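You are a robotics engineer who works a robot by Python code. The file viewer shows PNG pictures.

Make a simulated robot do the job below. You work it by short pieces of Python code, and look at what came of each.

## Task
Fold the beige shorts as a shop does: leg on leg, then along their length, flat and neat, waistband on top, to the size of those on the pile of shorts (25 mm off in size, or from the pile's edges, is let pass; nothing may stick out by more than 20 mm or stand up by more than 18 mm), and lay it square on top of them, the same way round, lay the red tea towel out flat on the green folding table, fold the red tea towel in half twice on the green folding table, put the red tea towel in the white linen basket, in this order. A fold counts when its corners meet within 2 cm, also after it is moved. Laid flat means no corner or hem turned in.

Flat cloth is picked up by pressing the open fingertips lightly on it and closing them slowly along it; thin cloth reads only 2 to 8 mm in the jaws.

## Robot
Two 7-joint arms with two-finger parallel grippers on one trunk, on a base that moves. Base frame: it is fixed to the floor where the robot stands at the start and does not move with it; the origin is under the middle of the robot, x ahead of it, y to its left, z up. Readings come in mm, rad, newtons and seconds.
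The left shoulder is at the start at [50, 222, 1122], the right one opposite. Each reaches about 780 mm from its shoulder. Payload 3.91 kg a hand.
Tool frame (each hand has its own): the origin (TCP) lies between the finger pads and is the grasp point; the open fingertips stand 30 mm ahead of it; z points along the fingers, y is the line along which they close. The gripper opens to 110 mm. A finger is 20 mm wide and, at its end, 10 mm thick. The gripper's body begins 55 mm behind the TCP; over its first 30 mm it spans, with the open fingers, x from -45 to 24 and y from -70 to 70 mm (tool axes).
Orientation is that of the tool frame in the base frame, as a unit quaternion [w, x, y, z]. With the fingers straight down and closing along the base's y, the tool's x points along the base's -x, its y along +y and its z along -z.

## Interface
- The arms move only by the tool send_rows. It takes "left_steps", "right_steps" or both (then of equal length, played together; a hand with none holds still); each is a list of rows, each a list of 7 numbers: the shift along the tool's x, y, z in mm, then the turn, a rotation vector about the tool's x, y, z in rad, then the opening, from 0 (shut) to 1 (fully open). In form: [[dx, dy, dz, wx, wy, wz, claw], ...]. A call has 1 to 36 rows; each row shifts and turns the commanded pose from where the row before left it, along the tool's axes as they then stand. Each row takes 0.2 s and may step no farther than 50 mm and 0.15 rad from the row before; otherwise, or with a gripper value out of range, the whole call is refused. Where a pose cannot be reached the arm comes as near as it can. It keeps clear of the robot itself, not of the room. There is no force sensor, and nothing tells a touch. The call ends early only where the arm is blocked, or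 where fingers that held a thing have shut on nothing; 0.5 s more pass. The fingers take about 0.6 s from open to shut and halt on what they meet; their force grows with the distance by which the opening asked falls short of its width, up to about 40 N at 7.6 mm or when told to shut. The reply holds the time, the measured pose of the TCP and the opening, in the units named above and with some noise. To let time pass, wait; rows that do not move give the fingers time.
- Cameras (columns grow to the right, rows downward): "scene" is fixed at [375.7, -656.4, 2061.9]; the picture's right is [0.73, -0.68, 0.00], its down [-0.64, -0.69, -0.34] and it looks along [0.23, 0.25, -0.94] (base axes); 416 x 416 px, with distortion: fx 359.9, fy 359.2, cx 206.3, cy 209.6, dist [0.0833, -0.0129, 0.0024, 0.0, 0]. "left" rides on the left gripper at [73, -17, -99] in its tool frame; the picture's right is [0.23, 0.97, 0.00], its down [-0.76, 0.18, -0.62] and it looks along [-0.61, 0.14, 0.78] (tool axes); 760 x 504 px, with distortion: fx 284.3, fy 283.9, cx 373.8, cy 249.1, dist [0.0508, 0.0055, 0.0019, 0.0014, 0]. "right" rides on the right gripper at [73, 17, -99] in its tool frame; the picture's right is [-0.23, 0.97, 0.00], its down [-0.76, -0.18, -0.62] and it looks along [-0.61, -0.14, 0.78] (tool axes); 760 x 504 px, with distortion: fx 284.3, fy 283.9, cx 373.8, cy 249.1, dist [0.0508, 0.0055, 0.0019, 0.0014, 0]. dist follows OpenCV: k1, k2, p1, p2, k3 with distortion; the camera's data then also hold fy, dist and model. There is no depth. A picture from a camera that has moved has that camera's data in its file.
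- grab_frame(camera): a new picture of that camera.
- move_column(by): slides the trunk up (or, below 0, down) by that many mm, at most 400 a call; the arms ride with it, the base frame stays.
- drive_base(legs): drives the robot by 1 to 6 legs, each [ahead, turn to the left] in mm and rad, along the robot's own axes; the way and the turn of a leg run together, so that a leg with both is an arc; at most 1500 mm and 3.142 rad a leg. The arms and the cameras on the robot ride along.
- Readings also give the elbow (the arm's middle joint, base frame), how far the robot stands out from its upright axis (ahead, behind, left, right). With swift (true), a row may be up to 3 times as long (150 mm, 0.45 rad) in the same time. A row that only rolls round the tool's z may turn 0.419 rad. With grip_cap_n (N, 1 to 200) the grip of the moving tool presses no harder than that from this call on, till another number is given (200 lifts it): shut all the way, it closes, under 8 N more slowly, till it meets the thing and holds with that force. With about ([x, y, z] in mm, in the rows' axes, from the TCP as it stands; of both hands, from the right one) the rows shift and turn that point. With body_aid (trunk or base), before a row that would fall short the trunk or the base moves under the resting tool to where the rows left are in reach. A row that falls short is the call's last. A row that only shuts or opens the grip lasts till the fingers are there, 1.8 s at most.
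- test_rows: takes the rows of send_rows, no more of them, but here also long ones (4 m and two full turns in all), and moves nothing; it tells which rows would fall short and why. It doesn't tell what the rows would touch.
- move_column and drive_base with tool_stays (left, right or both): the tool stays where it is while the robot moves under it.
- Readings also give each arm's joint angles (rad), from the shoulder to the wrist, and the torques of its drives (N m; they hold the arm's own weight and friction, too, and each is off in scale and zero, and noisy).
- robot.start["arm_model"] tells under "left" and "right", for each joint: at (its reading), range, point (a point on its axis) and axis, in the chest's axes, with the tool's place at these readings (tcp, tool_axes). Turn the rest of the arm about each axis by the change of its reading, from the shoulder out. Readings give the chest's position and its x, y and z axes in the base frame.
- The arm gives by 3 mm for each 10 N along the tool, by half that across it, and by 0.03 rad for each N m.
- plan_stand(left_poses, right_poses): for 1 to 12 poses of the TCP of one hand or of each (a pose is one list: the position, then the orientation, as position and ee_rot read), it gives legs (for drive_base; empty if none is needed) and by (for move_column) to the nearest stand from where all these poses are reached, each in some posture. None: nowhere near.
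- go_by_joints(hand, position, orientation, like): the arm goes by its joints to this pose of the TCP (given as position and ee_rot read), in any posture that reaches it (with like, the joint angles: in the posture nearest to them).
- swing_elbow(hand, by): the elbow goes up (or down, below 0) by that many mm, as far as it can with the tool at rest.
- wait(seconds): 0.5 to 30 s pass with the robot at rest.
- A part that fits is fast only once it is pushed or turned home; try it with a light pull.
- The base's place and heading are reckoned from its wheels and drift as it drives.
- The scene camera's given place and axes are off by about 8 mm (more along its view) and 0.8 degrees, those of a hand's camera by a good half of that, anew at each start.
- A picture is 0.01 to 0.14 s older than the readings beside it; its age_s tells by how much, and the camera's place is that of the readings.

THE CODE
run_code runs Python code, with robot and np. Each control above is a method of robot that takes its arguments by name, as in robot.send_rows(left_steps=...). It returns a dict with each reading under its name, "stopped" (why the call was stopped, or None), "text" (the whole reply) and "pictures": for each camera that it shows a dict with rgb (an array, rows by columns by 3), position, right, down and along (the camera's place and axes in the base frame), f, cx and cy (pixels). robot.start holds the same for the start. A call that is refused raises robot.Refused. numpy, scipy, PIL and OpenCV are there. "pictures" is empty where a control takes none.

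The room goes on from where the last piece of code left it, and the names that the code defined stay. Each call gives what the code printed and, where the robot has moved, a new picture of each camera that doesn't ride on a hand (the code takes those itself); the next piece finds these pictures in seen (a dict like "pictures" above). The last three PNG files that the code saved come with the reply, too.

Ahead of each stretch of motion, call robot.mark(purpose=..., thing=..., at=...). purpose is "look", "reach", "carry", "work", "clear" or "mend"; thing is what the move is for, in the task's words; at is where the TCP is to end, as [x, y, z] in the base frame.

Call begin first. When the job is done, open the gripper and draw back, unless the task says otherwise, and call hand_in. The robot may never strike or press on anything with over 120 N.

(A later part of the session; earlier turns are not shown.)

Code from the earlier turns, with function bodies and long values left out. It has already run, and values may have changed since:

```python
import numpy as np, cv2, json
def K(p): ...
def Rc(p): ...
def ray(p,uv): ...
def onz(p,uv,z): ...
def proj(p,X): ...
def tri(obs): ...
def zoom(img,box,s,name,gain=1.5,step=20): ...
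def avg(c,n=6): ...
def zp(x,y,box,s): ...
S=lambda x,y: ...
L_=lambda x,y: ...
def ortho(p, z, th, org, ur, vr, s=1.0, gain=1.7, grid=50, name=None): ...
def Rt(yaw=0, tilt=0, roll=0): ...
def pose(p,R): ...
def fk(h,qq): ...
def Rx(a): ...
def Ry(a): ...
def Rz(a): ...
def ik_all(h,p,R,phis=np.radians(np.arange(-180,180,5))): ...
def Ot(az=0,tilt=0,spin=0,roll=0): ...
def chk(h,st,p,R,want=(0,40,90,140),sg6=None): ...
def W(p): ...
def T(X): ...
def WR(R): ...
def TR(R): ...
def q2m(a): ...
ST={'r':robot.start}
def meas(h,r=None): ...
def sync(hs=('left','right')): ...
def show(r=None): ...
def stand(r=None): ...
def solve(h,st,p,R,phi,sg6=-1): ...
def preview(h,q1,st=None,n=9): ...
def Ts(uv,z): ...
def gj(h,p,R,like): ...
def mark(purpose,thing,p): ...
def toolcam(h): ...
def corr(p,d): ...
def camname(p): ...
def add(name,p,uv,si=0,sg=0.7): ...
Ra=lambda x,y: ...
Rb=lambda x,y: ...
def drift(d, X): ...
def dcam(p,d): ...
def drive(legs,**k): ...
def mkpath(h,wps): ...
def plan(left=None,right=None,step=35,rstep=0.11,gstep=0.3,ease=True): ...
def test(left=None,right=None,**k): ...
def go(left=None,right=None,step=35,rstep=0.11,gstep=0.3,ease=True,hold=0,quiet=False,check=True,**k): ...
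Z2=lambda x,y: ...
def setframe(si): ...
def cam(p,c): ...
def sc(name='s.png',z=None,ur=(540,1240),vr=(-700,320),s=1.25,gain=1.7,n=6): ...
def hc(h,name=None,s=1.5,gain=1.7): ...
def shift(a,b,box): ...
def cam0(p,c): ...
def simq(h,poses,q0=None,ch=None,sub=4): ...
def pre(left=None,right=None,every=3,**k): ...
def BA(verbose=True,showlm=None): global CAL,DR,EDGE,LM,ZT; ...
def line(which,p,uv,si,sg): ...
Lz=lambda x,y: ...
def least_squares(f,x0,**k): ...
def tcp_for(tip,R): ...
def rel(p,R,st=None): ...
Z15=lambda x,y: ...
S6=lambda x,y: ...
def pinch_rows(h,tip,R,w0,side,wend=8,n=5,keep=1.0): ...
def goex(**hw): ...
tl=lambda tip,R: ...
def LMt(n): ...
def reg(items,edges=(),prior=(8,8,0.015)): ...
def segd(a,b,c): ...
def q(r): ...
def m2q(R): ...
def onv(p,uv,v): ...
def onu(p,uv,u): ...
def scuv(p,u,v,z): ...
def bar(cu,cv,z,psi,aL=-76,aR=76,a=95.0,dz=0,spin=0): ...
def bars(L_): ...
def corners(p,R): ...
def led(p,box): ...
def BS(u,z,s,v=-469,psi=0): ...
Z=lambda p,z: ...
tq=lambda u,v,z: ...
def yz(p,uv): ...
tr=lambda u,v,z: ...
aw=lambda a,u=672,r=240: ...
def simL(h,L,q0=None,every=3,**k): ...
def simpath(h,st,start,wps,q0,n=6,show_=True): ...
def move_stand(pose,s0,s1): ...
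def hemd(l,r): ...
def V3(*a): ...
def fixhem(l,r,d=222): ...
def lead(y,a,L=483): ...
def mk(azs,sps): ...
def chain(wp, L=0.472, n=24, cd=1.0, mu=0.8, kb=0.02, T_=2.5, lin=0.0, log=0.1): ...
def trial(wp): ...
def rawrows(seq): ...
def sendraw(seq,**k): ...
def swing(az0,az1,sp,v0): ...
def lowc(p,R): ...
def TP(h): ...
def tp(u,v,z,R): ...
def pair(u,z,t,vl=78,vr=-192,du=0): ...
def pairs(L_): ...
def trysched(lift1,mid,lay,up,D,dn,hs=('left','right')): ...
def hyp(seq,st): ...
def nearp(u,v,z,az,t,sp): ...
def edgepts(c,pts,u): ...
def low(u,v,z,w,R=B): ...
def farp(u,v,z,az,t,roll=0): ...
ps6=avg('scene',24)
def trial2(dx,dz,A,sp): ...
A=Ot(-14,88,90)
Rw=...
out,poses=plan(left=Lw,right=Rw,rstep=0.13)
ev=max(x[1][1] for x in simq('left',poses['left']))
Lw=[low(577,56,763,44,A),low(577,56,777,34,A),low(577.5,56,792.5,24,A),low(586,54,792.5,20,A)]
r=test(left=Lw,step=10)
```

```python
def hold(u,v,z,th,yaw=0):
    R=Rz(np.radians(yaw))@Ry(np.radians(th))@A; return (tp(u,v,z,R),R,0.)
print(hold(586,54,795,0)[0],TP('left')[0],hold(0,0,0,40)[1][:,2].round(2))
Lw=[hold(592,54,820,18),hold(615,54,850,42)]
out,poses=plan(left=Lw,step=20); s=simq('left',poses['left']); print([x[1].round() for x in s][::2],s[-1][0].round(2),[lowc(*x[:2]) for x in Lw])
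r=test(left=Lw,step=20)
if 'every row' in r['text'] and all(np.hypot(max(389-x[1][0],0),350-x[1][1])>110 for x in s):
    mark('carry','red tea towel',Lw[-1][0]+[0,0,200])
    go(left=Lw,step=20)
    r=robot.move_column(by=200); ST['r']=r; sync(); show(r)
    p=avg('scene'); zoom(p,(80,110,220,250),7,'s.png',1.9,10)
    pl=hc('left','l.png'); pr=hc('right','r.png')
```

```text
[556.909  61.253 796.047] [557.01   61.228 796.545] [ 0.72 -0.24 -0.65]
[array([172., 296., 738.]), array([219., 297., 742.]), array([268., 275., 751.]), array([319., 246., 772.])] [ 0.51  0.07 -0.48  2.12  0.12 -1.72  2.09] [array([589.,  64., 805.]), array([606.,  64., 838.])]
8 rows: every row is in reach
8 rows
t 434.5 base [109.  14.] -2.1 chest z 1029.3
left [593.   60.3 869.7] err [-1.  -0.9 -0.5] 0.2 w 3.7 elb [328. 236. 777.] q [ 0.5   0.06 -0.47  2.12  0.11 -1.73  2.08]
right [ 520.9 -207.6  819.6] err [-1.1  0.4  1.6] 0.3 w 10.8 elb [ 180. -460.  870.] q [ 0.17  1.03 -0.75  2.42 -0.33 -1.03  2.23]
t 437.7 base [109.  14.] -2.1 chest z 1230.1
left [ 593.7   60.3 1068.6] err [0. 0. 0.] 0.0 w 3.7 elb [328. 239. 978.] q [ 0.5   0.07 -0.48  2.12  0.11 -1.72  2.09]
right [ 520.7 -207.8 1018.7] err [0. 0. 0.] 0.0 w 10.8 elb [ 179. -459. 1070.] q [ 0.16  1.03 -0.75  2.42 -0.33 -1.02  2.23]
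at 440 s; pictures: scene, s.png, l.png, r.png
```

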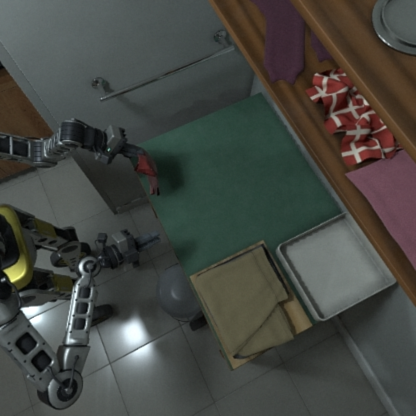

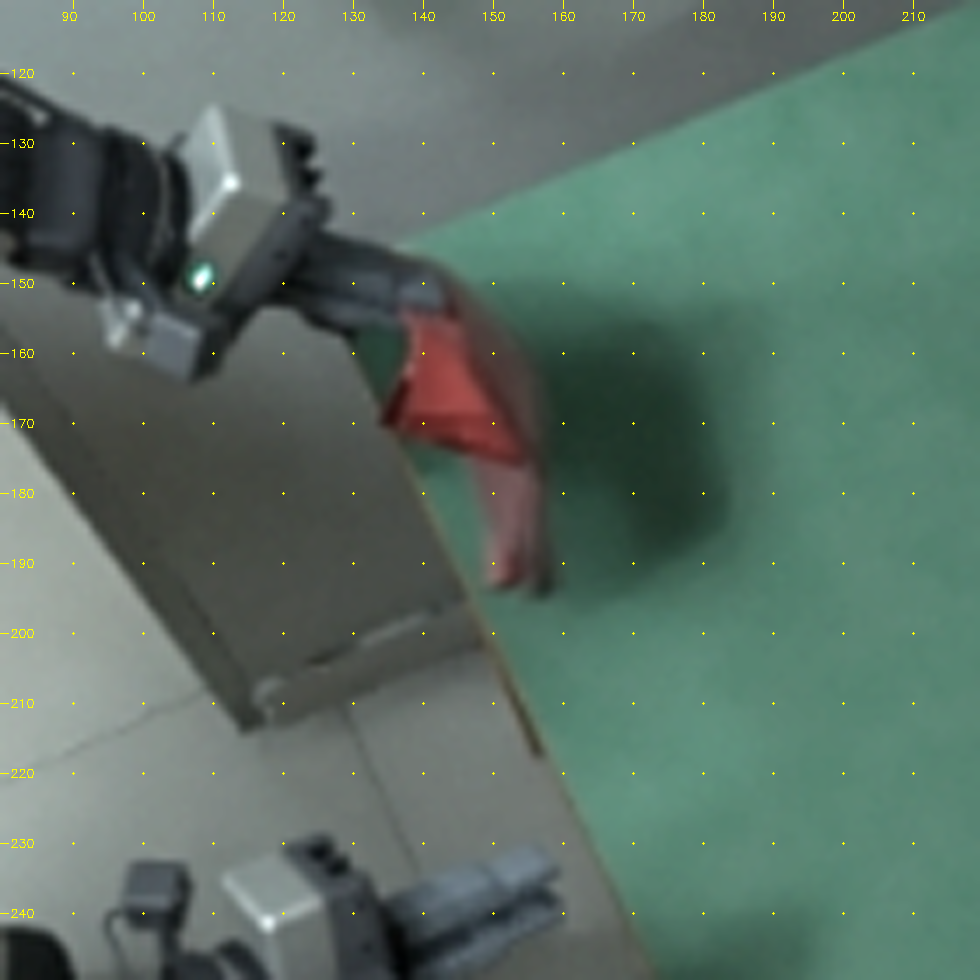

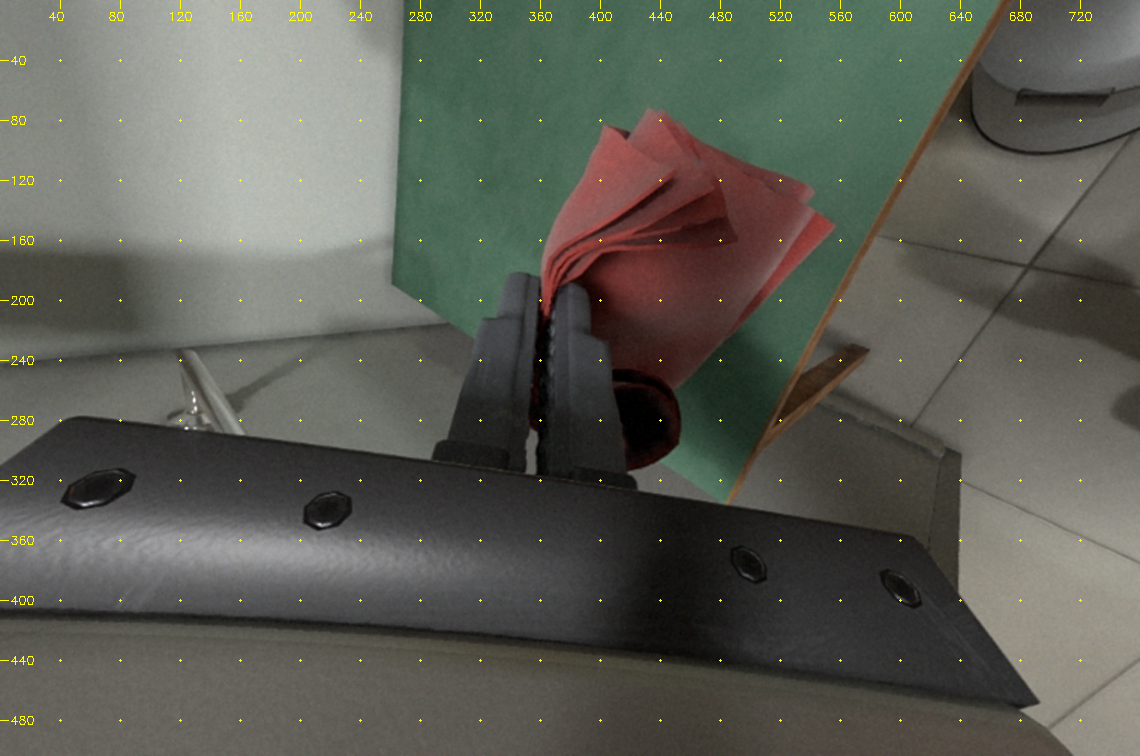

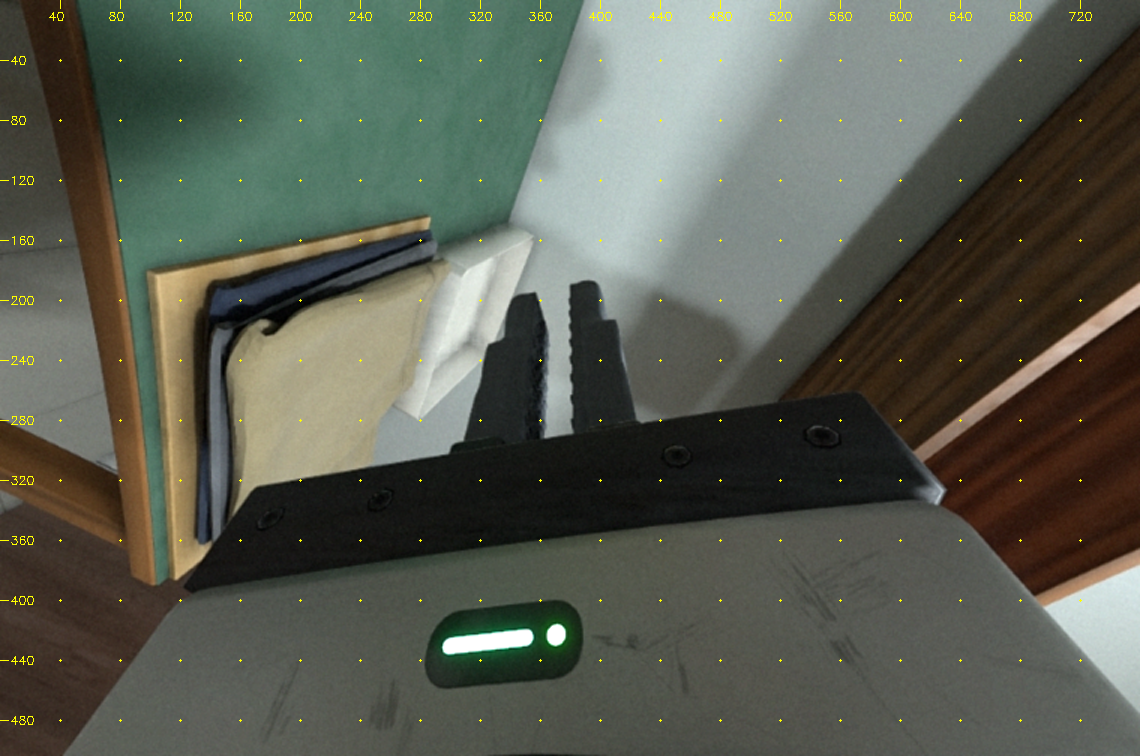

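```python
mark('carry','red tea towel',V3(600,-1060,1068))
r=robot.swing_elbow(hand='right',by=-95); ST['r']=r; sync(); show(r)
st=stand(); print(st, r['stands out'])
legs=[[0,np.radians(-90-st[2])],[st[1]+292,0],[451*np.radians(35),np.radians(35)],[140,0]]
r=drive(legs); print(r['stopped'],stand())
pl=hc('left','l.png'); pr=hc('right','r.png')
```

```text
t 441.7 base [109.  14.] -2.1 chest z 1230.0
left [ 593.7   60.  1069.9] err [0. 0. 0.] 0.0 w 3.7 elb [328. 239. 978.] q [ 0.51  0.07 -0.48  2.12  0.11 -1.72  2.09]
right [ 520.6 -207.9 1019.5] err [0. 0. 0.] 0.0 w 10.8 elb [ 109. -359.  975.] q [-0.21  0.55 -0.25  2.42 -0.13 -0.89  1.56]
(np.float64(108.86907055261625), np.float64(14.847402184472982), np.float64(-2.130400750680523), np.float64(1230.0)) [510.0, 290.0, 300.0, 440.0]
t 450.6 base [ 252. -663.] -56.0 chest z 1229.9
left [  578.5 -1023.2  1069.3] err [0. 0. 0.] 0.0 w 3.7 elb [ 562. -704.  978.] q [ 0.5   0.06 -0.48  2.12  0.1  -1.72  2.09]
right [  319.8 -1125.   1019.6] err [0. 0. 0.] 0.0 w 10.8 elb [ -47. -886.  975.] q [-0.21  0.55 -0.25  2.42 -0.13 -0.9   1.56]
None (np.float64(253.15750495085672), np.float64(-661.9101967377), np.float64(-56.04572927249098), np.float64(1229.9))
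at 453 s; pictures: scene, l.png, r.png
```

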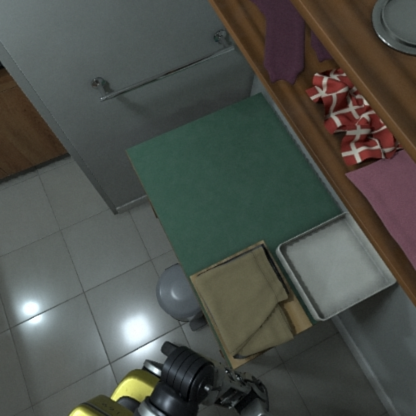

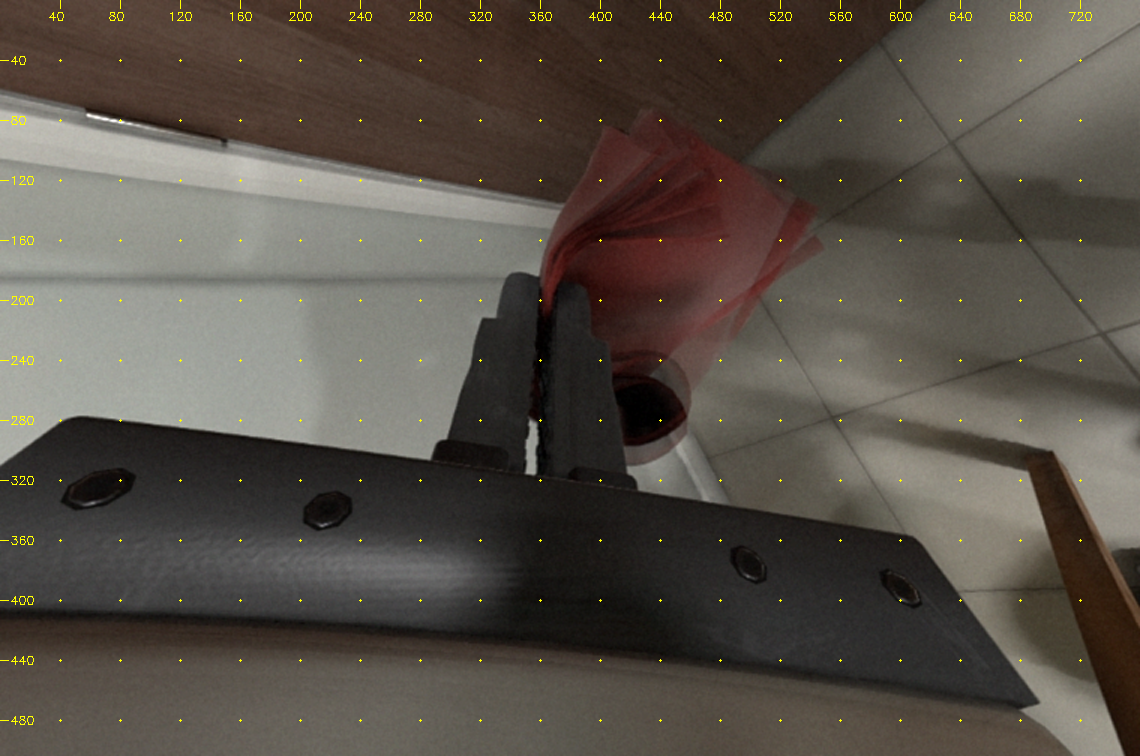

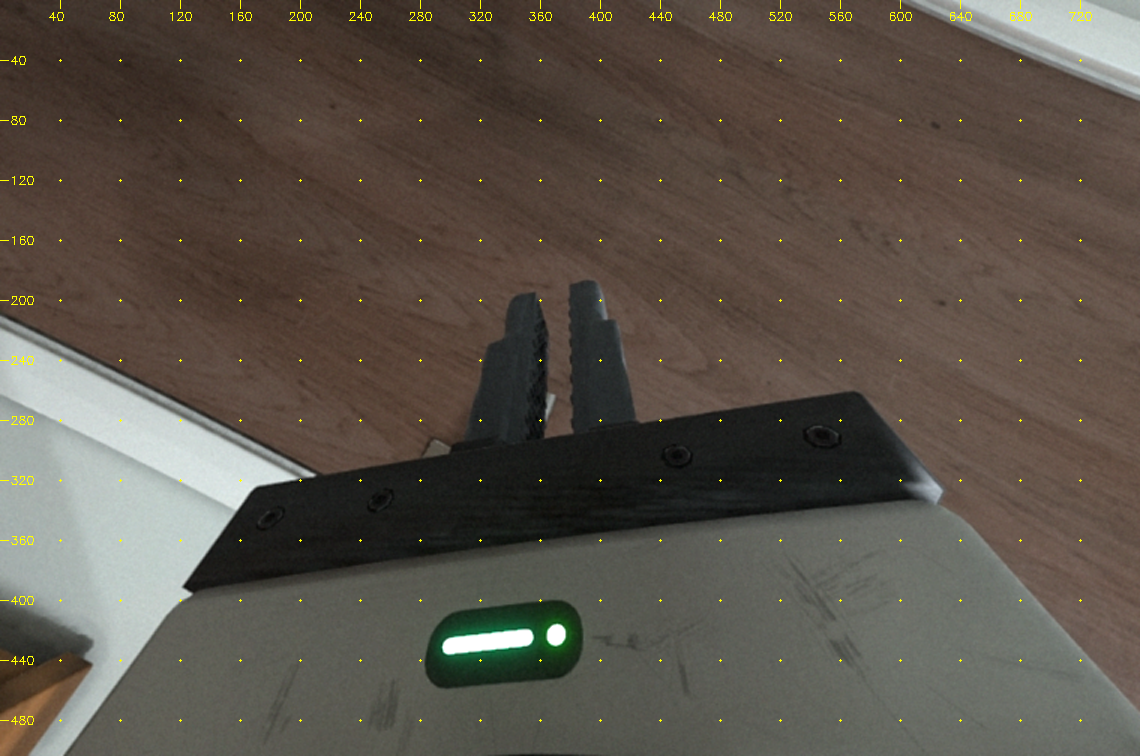

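```python
Lw=[hold(740,-985,1072,50,-46),hold(890,-865,1092,56,-32),hold(1010,-700,1100,58,-16),hold(1085,-520,1095,56,0)]
r=pre(left=Lw,every=3,step=36)
if 'every row' in r['text']:
    mark('carry','red tea towel',Lw[-1][0])
    go(left=Lw,step=32,hold=2)
```

```text
l 0 tcp [  597. -1017.  1073.] wr [ 554. -886. 1203.] elb [ 571. -703.  980.] [ 0.52  0.08 -0.43  2.12  0.14 -1.74  2.07] 0
l 3 tcp [ 697. -982. 1089.] wr [ 651. -863. 1231.] elb [ 615. -694. 1000.] [ 0.6   0.21 -0.16  2.04  0.35 -1.84  1.97] 0
l 6 tcp [ 789. -934. 1104.] wr [ 738. -828. 1253.] elb [ 655. -677. 1022.] [ 0.67  0.34  0.04  1.91  0.46 -1.9   1.89] 0
l 9 tcp [ 869. -862. 1116.] wr [ 812. -769. 1271.] elb [ 691. -637. 1044.] [ 0.68  0.53  0.19  1.79  0.56 -1.93  1.85] 0
l 12 tcp [ 939. -782. 1122.] wr [ 872. -701. 1280.] elb [ 711. -599. 1063.] [ 0.67  0.68  0.35  1.64  0.59 -1.91  1.77] 0
l 15 tcp [ 996. -692. 1125.] wr [ 921. -622. 1285.] elb [ 724. -559. 1083.] [ 0.64  0.82  0.49  1.47  0.59 -1.87  1.68] 0
l 18 tcp [1042. -596. 1124.] wr [ 953. -539. 1282.] elb [ 728. -522. 1101.] [ 0.57  0.95  0.65  1.29  0.56 -1.77  1.59] 0
l 21 tcp [1070. -513. 1120.] wr [ 972. -467. 1276.] elb [ 730. -495. 1121.] [ 0.53  1.06  0.78  1.09  0.52 -1.67  1.51] 0
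22 rows: every row is in reach
27 rows
t 460.7 base [ 255. -664.] -55.9 chest z 1230.7
left [1070.1 -513.2 1120.1] err [ 0.5 -0.4  0.4] 0.3 w 3.7 elb [ 722. -463. 1134.] q [ 0.33  1.16  0.73  1.09  0.75 -1.58  1.61]
right [  319.9 -1125.2  1019.8] err [ 0.2 -0.2  0.2] 0.0 w 10.8 elb [ -46. -885.  976.] q [-0.21  0.55 -0.25  2.42 -0.13 -0.89  1.57]
at 461 s; pictures: scene
```

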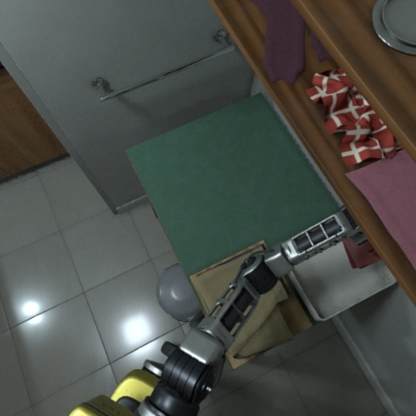

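```python
ps7=avg('scene',10); cs7=cam(ps7,'scene'); zoom(ps7,(250,180,416,350),6.5,'s.png',1.7,10)
pl7=avg('left',4); cl7=cam(pl7,'left'); zoom(pl7,(0,0,760,504),1.5,'l.png',1.7,40); show()
```

```text
t 460.7 base [ 255. -664.] -55.9 chest z 1230.7
left [1070.1 -513.2 1120.1] err [ 0.5 -0.4  0.4] 0.3 w 3.7 elb [ 722. -463. 1134.] q [ 0.33  1.16  0.73  1.09  0.75 -1.58  1.61]
right [  319.9 -1125.2  1019.8] err [ 0.2 -0.2  0.2] 0.0 w 10.8 elb [ -46. -885.  976.] q [-0.21  0.55 -0.25  2.42 -0.13 -0.89  1.57]
at 462 s; pictures: s.png, l.png
```

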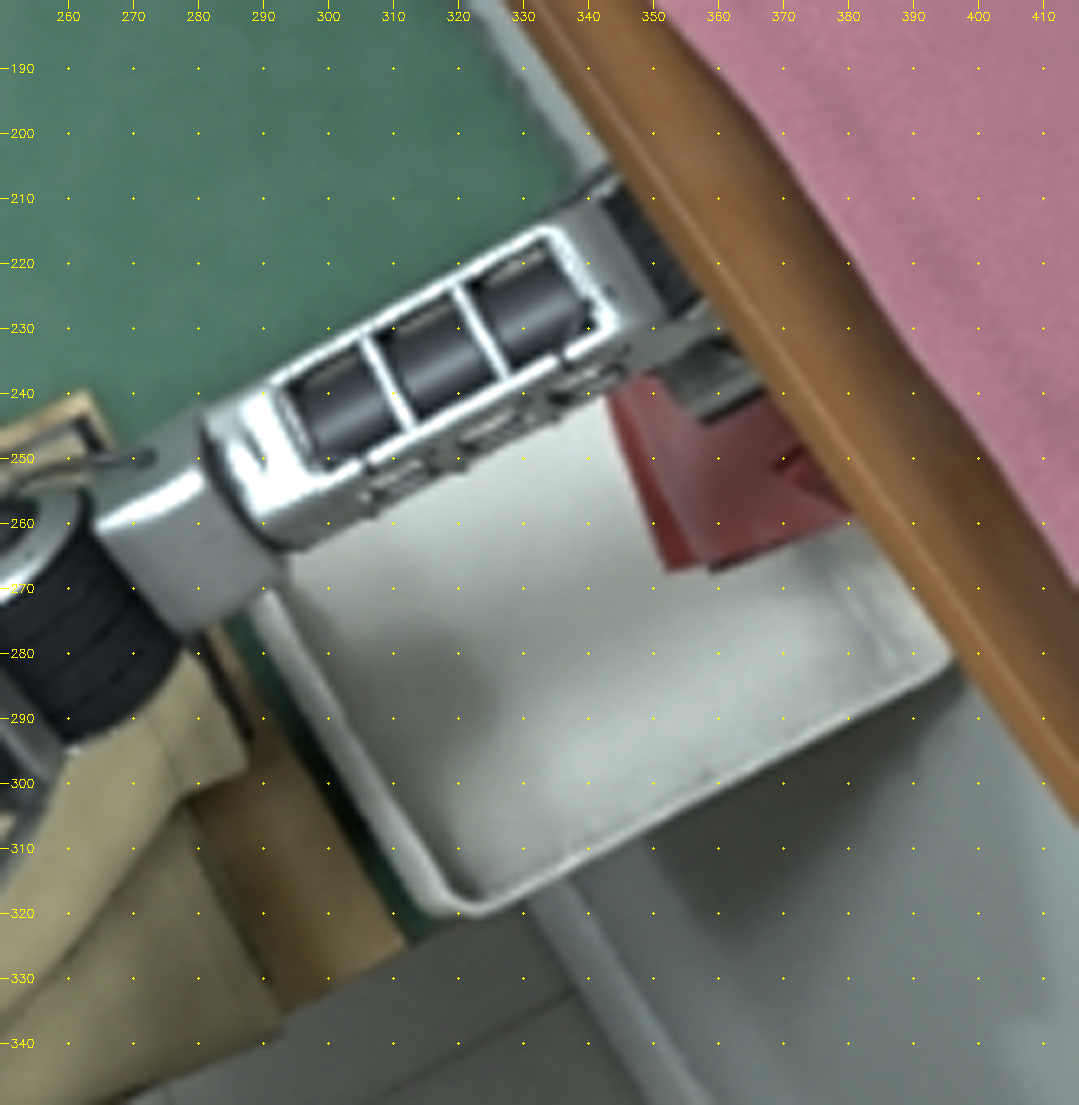

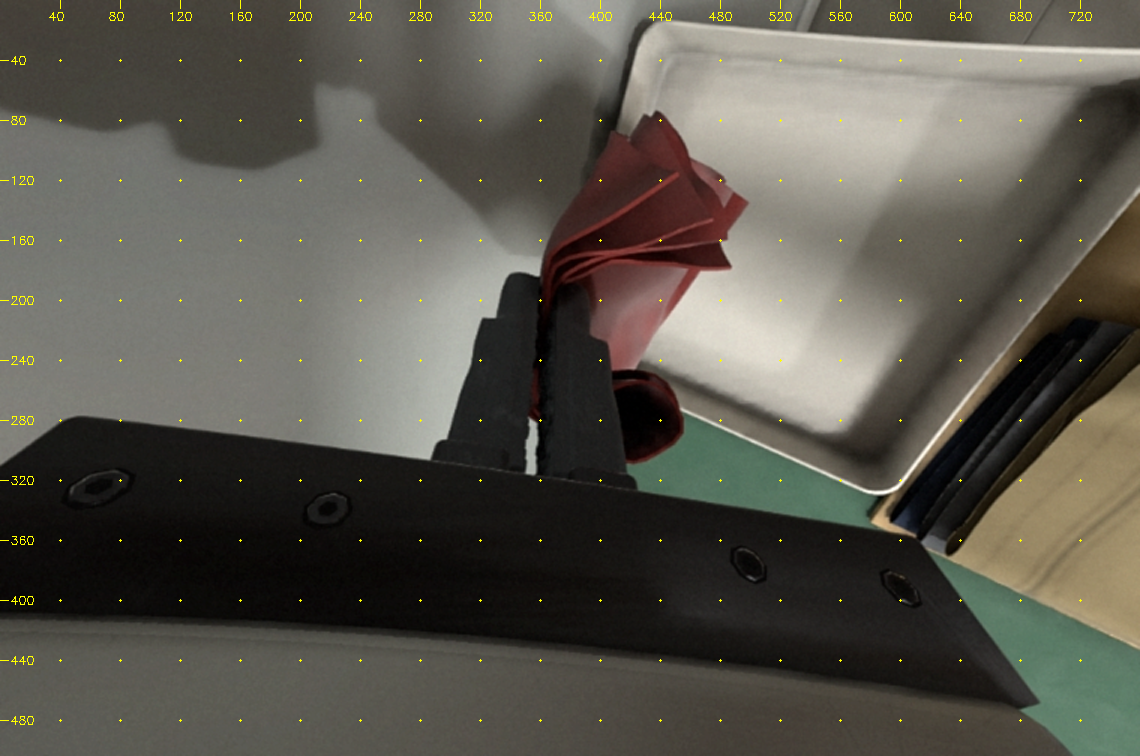

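```python
print('boardFL',onz(cl7,(581,346),787.6).round(),LMt('boardFL').round())
for uv in ((560,24),(700,31),(470,15)): print('right rim',onz(cl7,uv,838).round())
for uv in ((422,40),(415,80)): print('far rim',onz(cl7,uv,838).round())
for uv in ((620,300),(700,200),(755,130)): print('near rim',onz(cl7,uv,838).round())
for uv in ((470,279),(550,318)): print('left rim',onz(cl7,uv,838).round())
for uv in ((447,38),(430,240),(553,288),(728,60)): print('floor',onz(cl7,uv,783).round())
p_old=cam(ps6,'scene')
for uv in ((360,302.5),(385,287.5)): print('scene right rim',onz(p_old,uv,838).round())
for uv in ((292,278),(305,301),(316,317)): print('scene near rim',onz(p_old,uv,838).round())
for uv in ((290,237),(320,223)): print('scene left rim',onz(p_old,uv,838).round())
print(cl7['position'].round())
for uv in ((352,267.5),(359,267.5),(343,242)): print('bottom',uv,[onz(cs7,uv,z).round().tolist() for z in (865,880)])
print([onz(cl7,(498,135),z).round().tolist() for z in (865,880)])
pt,Rt=TP('left'); tip=pt+30*Rt[:,2]
for uv in ((451,116),(475,147),(485,158),(487,178)):
    d=ray(cl7,uv); o=cl7['position']; print(uv,[(Rt.T@(o+d*t-tip)).round().tolist() for t in (105,120,135)])
zoom(pl7,(340,60,520,320),4.5,'l.png',2.4,20)
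```

```text
boardFL [ 880. -340.  788.] [ 883. -323.  788.]
right rim [1053. -667.  838.]
right rim [ 955. -665.  838.]
right rim [1139. -671.  838.]
far rim [1185. -646.  838.]
far rim [1182. -608.  838.]
near rim [ 892. -436.  838.]
near rim [ 889. -548.  838.]
near rim [ 890. -604.  838.]
left rim [1036. -391.  838.]
left rim [ 937. -384.  838.]
floor [1176. -664.  783.]
floor [1116. -403.  783.]
floor [ 938. -401.  783.]
floor [ 916. -660.  783.]
scene right rim [1042. -656.  838.]
scene right rim [1143. -653.  838.]
scene near rim [ 890. -491.  838.]
scene near rim [ 887. -573.  838.]
scene near rim [ 891. -630.  838.]
scene left rim [ 960. -367.  838.]
scene left rim [1082. -371.  838.]
[1023. -560. 1212.]
bottom (352, 267.5) [[1075.0, -551.0, 865.0], [1069.0, -551.0, 880.0]]
bottom (359, 267.5) [[1096.0, -561.0, 865.0], [1088.0, -561.0, 880.0]]
bottom (343, 242) [[1100.0, -467.0, 865.0], [1093.0, -467.0, 880.0]]
[[1065.0, -568.0, 865.0], [1063.0, -568.0, 880.0]]
(451, 116) [[51.0, 21.0, -20.0], [48.0, 25.0, -6.0], [46.0, 29.0, 9.0]]
(475, 147) [[45.0, 30.0, -25.0], [41.0, 36.0, -11.0], [38.0, 42.0, 2.0]]
(485, 158) [[43.0, 34.0, -27.0], [39.0, 40.0, -14.0], [35.0, 47.0, -1.0]]
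(487, 178) [[38.0, 37.0, -30.0], [33.0, 43.0, -17.0], [28.0, 50.0, -4.0]]
at 462 s; pictures: l.png
```

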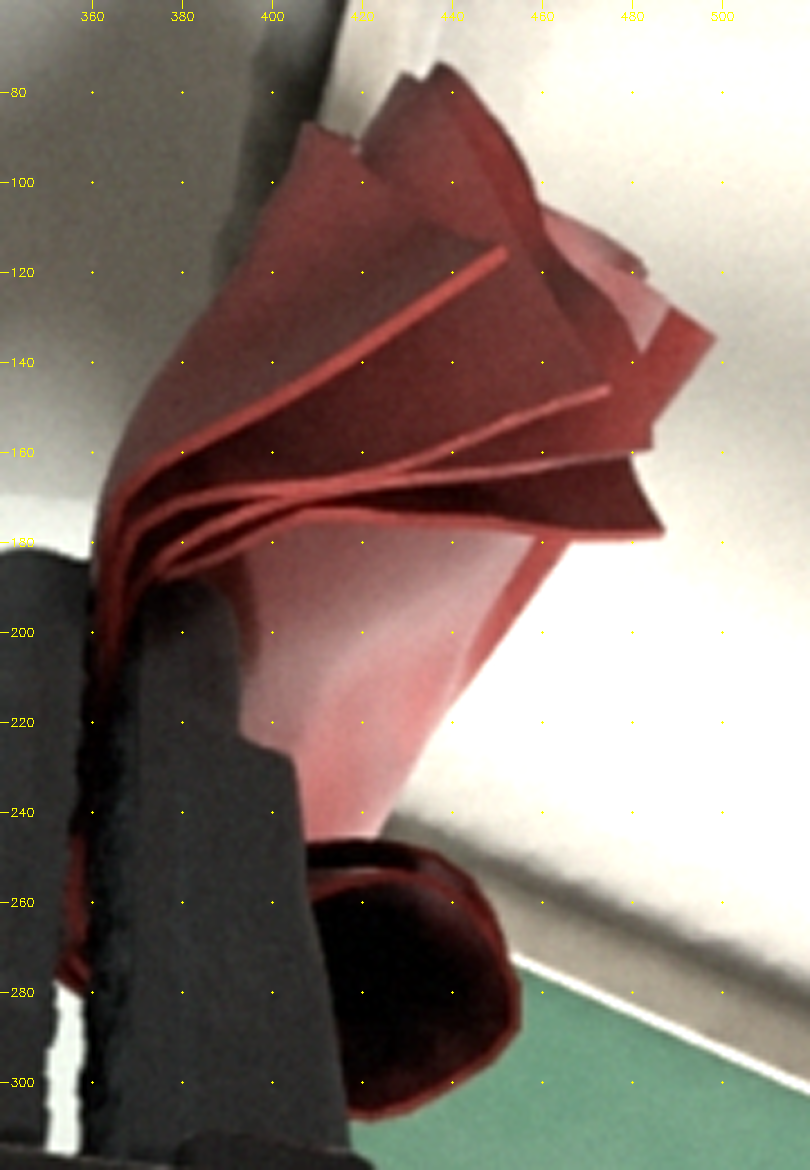

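```python
Lw=[hold(1130,-534,1078,49),hold(1158,-540,1030,43)]
r=pre(left=Lw,every=3,step=16)
if 'every row' in r['text']:
    mark('carry','red tea towel',Lw[-1][0])
    go(left=Lw,step=14,hold=2)
```

```text
l 0 tcp [1078. -516. 1118.] wr [ 977. -470. 1272.] elb [ 724. -465. 1135.] [ 0.35  1.16  0.7   1.06  0.75 -1.54  1.61] 0
l 3 tcp [1115. -528. 1098.] wr [ 997. -482. 1240.] elb [ 729. -478. 1134.] [ 0.45  1.14  0.57  0.93  0.74 -1.31  1.55] 0
l 6 tcp [1136. -533. 1058.] wr [1007. -487. 1190.] elb [ 727. -489. 1120.] [ 0.46  1.08  0.56  0.84  0.73 -1.12  1.47] 0
l 7 tcp [1137. -533. 1051.] wr [1007. -487. 1181.] elb [ 726. -490. 1116.] [ 0.45  1.06  0.56  0.83  0.73 -1.09  1.45] 0
8 rows: every row is in reach
11 rows
t 464.8 base [ 255. -664.] -55.9 chest z 1230.7
left [1137.8 -532.9 1049.8] err [ 0.3 -0.1 -0.8] 0.3 w 3.7 elb [ 727. -491. 1117.] q [ 0.46  1.06  0.56  0.82  0.72 -1.09  1.45]
right [  320.  -1125.1  1019.8] err [ 0.2 -0.1  0.2] 0.0 w 10.8 elb [ -46. -885.  976.] q [-0.21  0.55 -0.25  2.42 -0.13 -0.89  1.57]
at 465 s; pictures: scene
```

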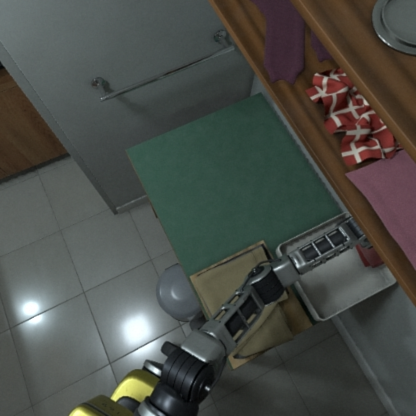

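```python
ps8=avg('scene',10); cs8=cam(ps8,'scene'); zoom(ps8,(310,200,410,310),10,'s.png',1.7,10)
pl8=avg('left',4); cl8=cam(pl8,'left'); zoom(pl8,(300,0,760,340),2.5,'l.png',1.9,20); show()
```

```text
t 464.8 base [ 255. -664.] -55.9 chest z 1230.7
left [1137.8 -532.9 1049.8] err [ 0.3 -0.1 -0.8] 0.3 w 3.7 elb [ 727. -491. 1117.] q [ 0.46  1.06  0.56  0.82  0.72 -1.09  1.45]
right [  320.  -1125.1  1019.8] err [ 0.2 -0.1  0.2] 0.0 w 10.8 elb [ -46. -885.  976.] q [-0.21  0.55 -0.25  2.42 -0.13 -0.89  1.57]
at 466 s; pictures: s.png, l.png
```

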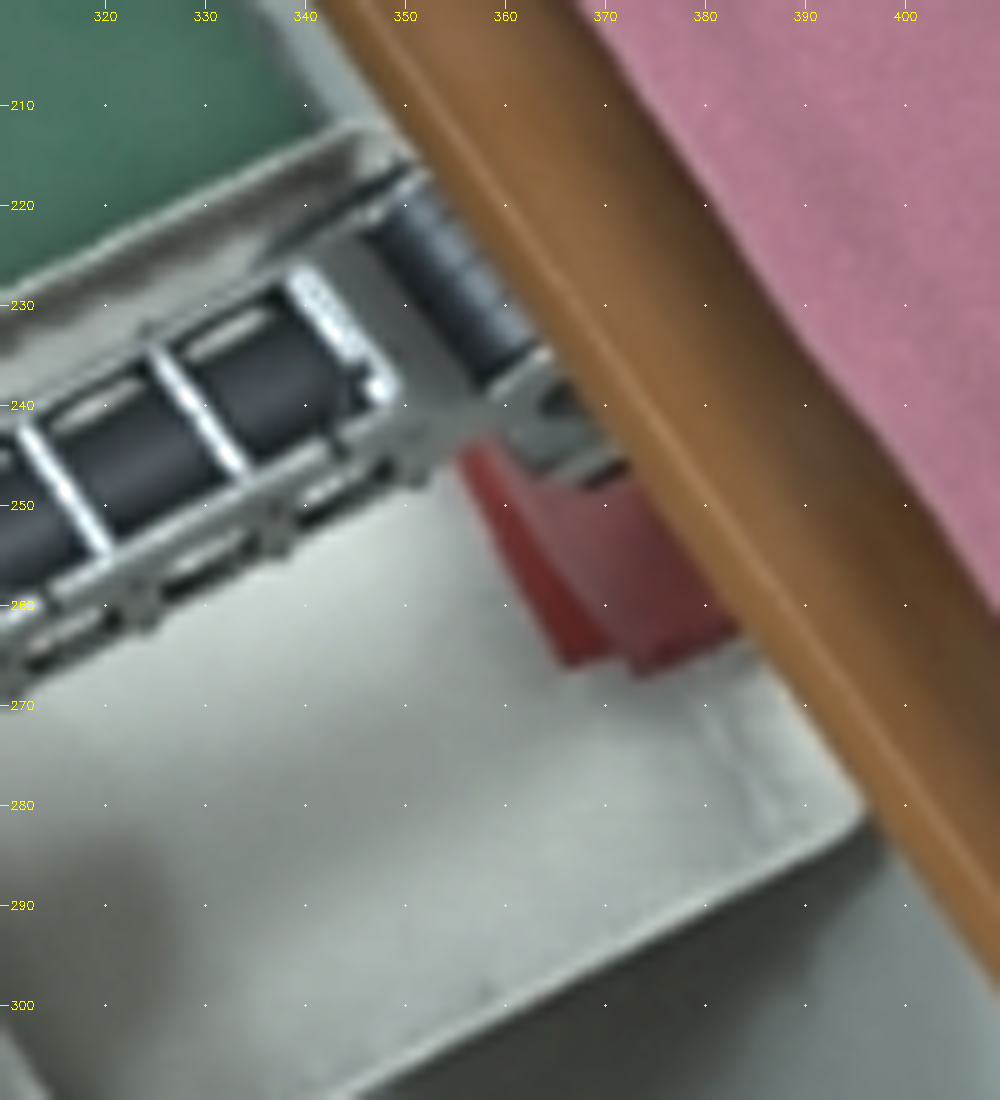

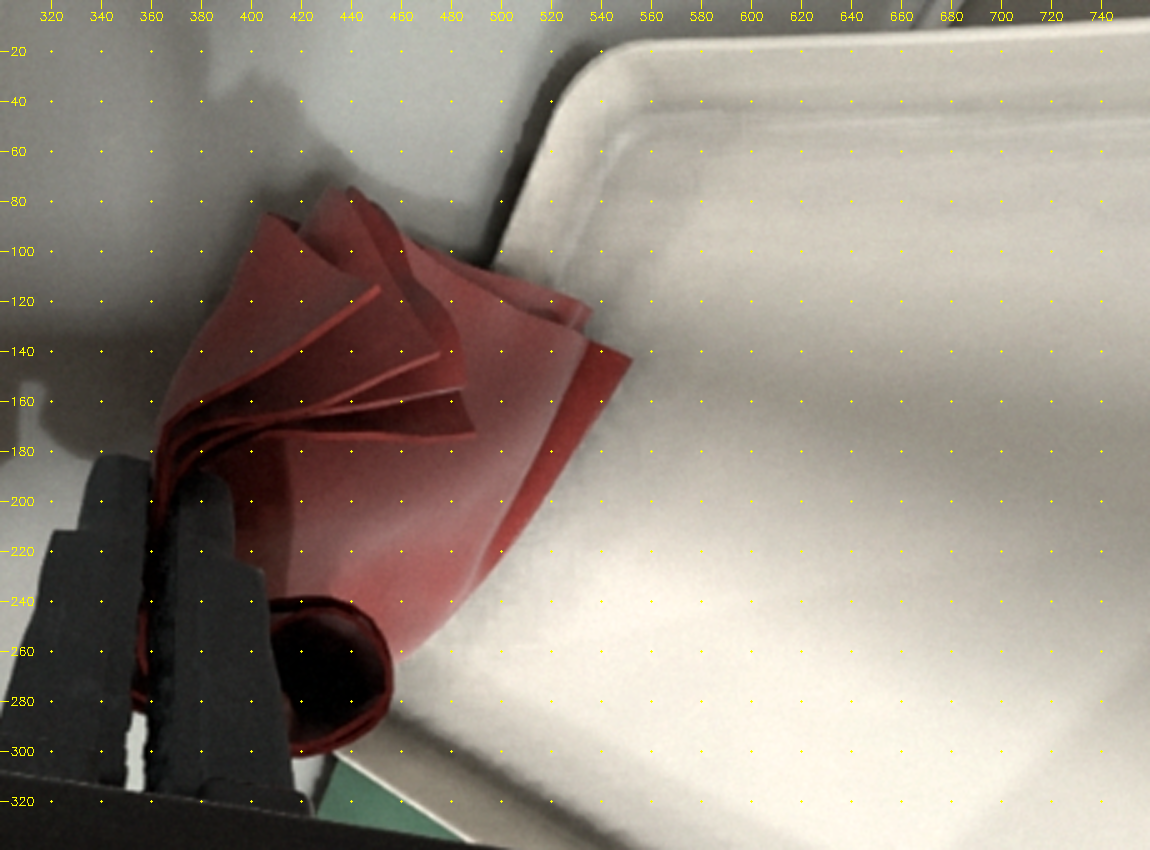

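```python
c=dict(cs8); c['position']=cs8['position']+np.array([-1,-15,0.])
print(tri([(cl8,(552,143)),(c,(366,266.5))]), tri([(cl8,(536,124)),(c,(374,267))]))
for uv in ((552,143),(536,124),(490,236),(460,264)): print(uv,[onz(cl8,uv,z).round().tolist() for z in (795,805,815)])
for uv in ((523,112),(540,70),(560,45),(700,50)): print('floor edge',onz(cl8,uv,783).round())
for uv in ((497,105),(520,45)): print('rim',onz(cl8,uv,838).round())
```

```text
(array([1131.904, -586.604,  833.642]), [1.9, 1.9]) (array([1144.454, -598.053,  853.625]), [0.9, 0.9])
(552, 143) [[1140.0, -590.0, 795.0], [1138.0, -589.0, 805.0], [1136.0, -589.0, 815.0]]
(536, 124) [[1160.0, -603.0, 795.0], [1158.0, -602.0, 805.0], [1155.0, -602.0, 815.0]]
(490, 236) [[1158.0, -484.0, 795.0], [1155.0, -487.0, 805.0], [1153.0, -489.0, 815.0]]
(460, 264) [[1179.0, -435.0, 795.0], [1175.0, -440.0, 805.0], [1172.0, -444.0, 815.0]]
floor edge [1180. -613.  783.]
floor edge [1181. -649.  783.]
floor edge [1173. -668.  783.]
floor edge [1081. -664.  783.]
rim [1187. -610.  838.]
rim [1186. -654.  838.]
at 466 s; pictures: none, as the robot has not moved
```

```python
Lw=[hold(1162,-540,1012,44,3),hold(1146,-541,1000,47,4),hold(1118,-542,990,52,4),hold(1082,-543,968,58,3),hold(1045,-543,930,63,2),hold(1006,-543,882,68,1),hold(978,-543,845,71,0),hold(960,-543,818,73,0)]
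for x in Lw[-3:]:
    c_=corners(*x[:2]); print(c_[np.argsort(c_[:8,2])[:2]].round().tolist())
r=pre(left=Lw,every=4,step=16)
if 'every row' in r['text']:
    mark('carry','red tea towel',Lw[5][0])
    go(left=Lw[:6],step=15)
    ps8=avg('scene',10); cs8=cam(ps8,'scene'); zoom(ps8,(270,200,410,330),8,'s.png',1.6,10)
    pl8=avg('left',3); cl8=cam(pl8,'left'); zoom(pl8,(0,0,760,504),1.5,'l.png',1.7,40)
```

```text
[[915.0, -480.0, 925.0], [910.0, -547.0, 941.0]]
[[891.0, -478.0, 893.0], [885.0, -545.0, 909.0]]
[[874.0, -478.0, 869.0], [869.0, -545.0, 885.0]]
l 0 tcp [1141. -533. 1041.] wr [1010. -491. 1173.] elb [ 728. -495. 1116.] [ 0.48  1.05  0.54  0.8   0.7  -1.06  1.47] 0
l 4 tcp [1096. -536. 1011.] wr [ 987. -497. 1162.] elb [ 708. -481. 1088.] [ 0.27  0.99  0.66  1.01  0.68 -1.26  1.65] 0
l 8 tcp [1048. -536.  974.] wr [ 961. -494. 1138.] elb [ 684. -470. 1060.] [ 0.11  0.9   0.77  1.16  0.7  -1.4   1.68] 0
l 12 tcp [1009. -536.  927.] wr [ 939. -492. 1098.] elb [ 659. -464. 1035.] [ 0.01  0.8   0.82  1.24  0.71 -1.44  1.69] 0
l 16 tcp [ 973. -536.  878.] wr [ 918. -490. 1054.] elb [ 633. -462. 1014.] [-0.07  0.71  0.84  1.28  0.72 -1.44  1.67] 0
l 19 tcp [ 952. -536.  846.] wr [ 905. -490. 1024.] elb [ 618. -462. 1003.] [-0.1   0.65  0.84  1.28  0.72 -1.42  1.66] 0
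20 rows: every row is in reach
16 rows
t 469.6 base [ 255. -664.] -55.9 chest z 1230.2
left [ 996.2 -536.3  909.6] err [ 0.3 -0.4  0.2] 0.3 w 3.7 elb [ 651. -463. 1028.] q [-0.02  0.78  0.83  1.25  0.72 -1.45  1.69]
right [  319.9 -1125.2  1019.8] err [ 0.2 -0.2  0.2] 0.0 w 10.8 elb [ -46. -885.  975.] q [-0.21  0.55 -0.25  2.42 -0.13 -0.89  1.56]
at 470 s; pictures: scene, s.png, l.png
```

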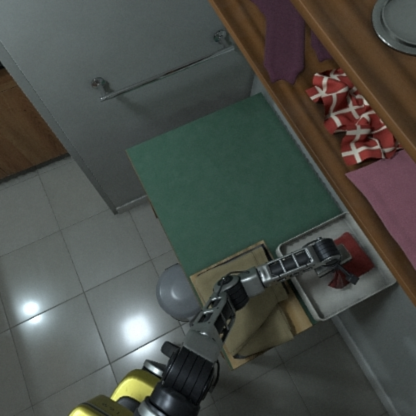

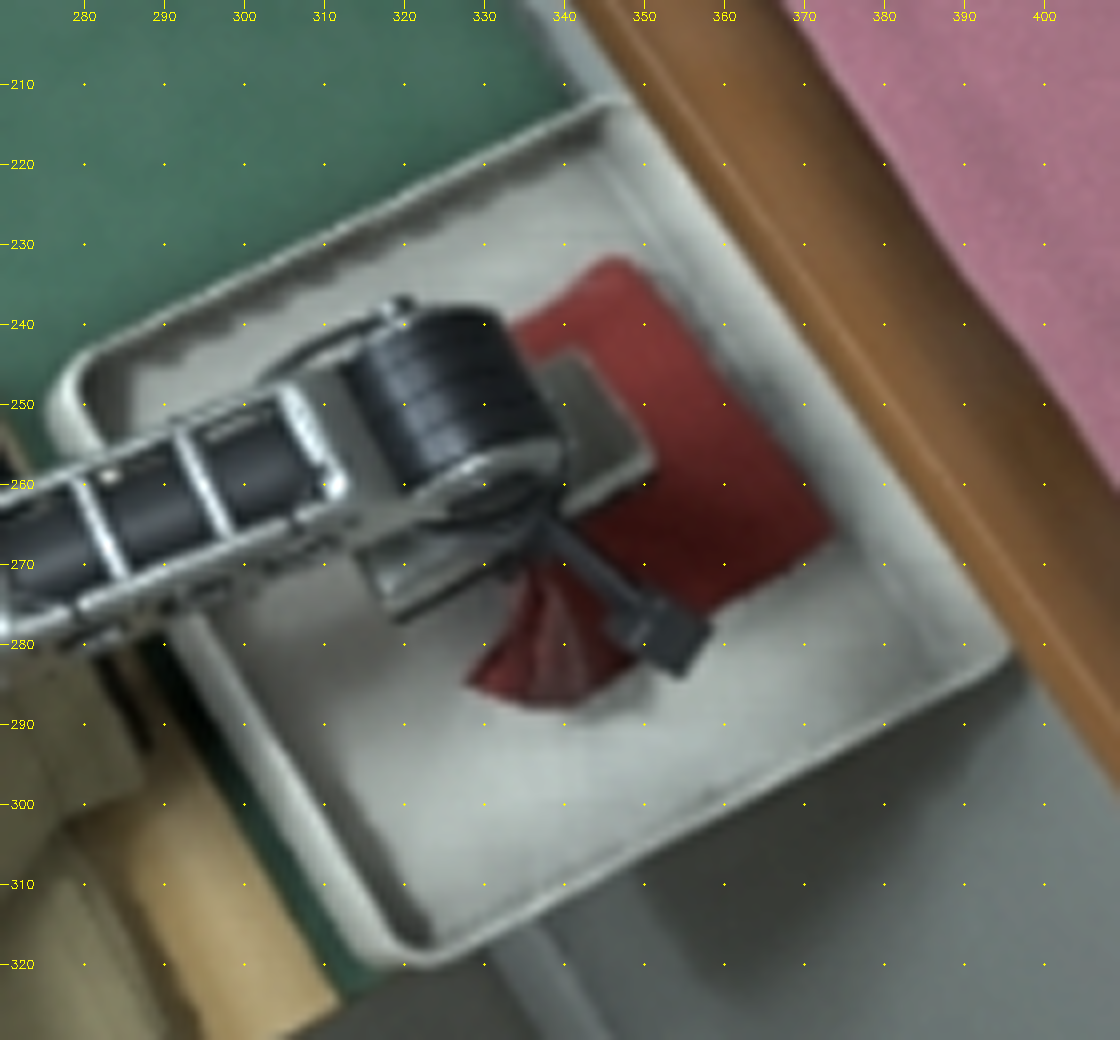

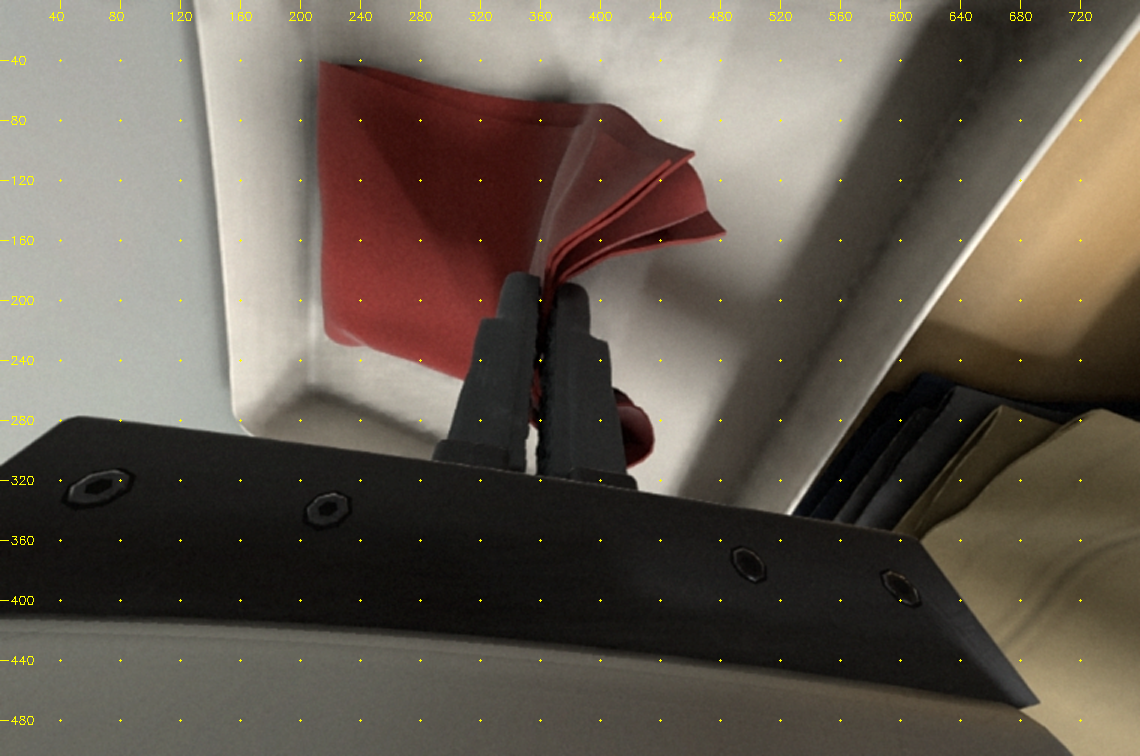

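```python
print([onz(cl8,uv,793).round().tolist() for uv in ((213,41),(214,140),(218,224),(310,65))])
Lw2=[hold(976,-543,845,70,0),hold(956,-543,815,72,0)]
c_=corners(*Lw2[-1][:2]); print(c_[np.argsort(c_[:8,2])[:2]].round().tolist())
mark('carry','red tea towel',Lw2[-1][0])
go(left=Lw2,step=13)
ps8=avg('scene',10); cs8=cam(ps8,'scene'); zoom(ps8,(270,200,410,330),8,'s.png',1.6,10)
pl8=avg('left',3); cl8=cam(pl8,'left'); zoom(pl8,(0,0,760,504),1.5,'l.png',1.7,40)
```

```text
[[1169.0, -601.0, 793.0], [1170.0, -531.0, 793.0], [1166.0, -453.0, 793.0], [1089.0, -602.0, 793.0]]
[[869.0, -478.0, 865.0], [864.0, -545.0, 880.0]]
8 rows
t 471.6 base [ 255. -664.] -55.9 chest z 1230.0
left [ 947.7 -536.4  842.8] err [-0.3 -0.6 -0.2] 0.3 w 3.7 elb [ 610. -458.  999.] q [-0.14  0.63  0.83  1.32  0.72 -1.39  1.67]
right [  319.9 -1125.2  1019.9] err [ 0.2 -0.2  0.3] 0.0 w 10.8 elb [ -46. -885.  975.] q [-0.21  0.55 -0.25  2.42 -0.13 -0.9   1.56]
at 472 s; pictures: scene, s.png, l.png
```

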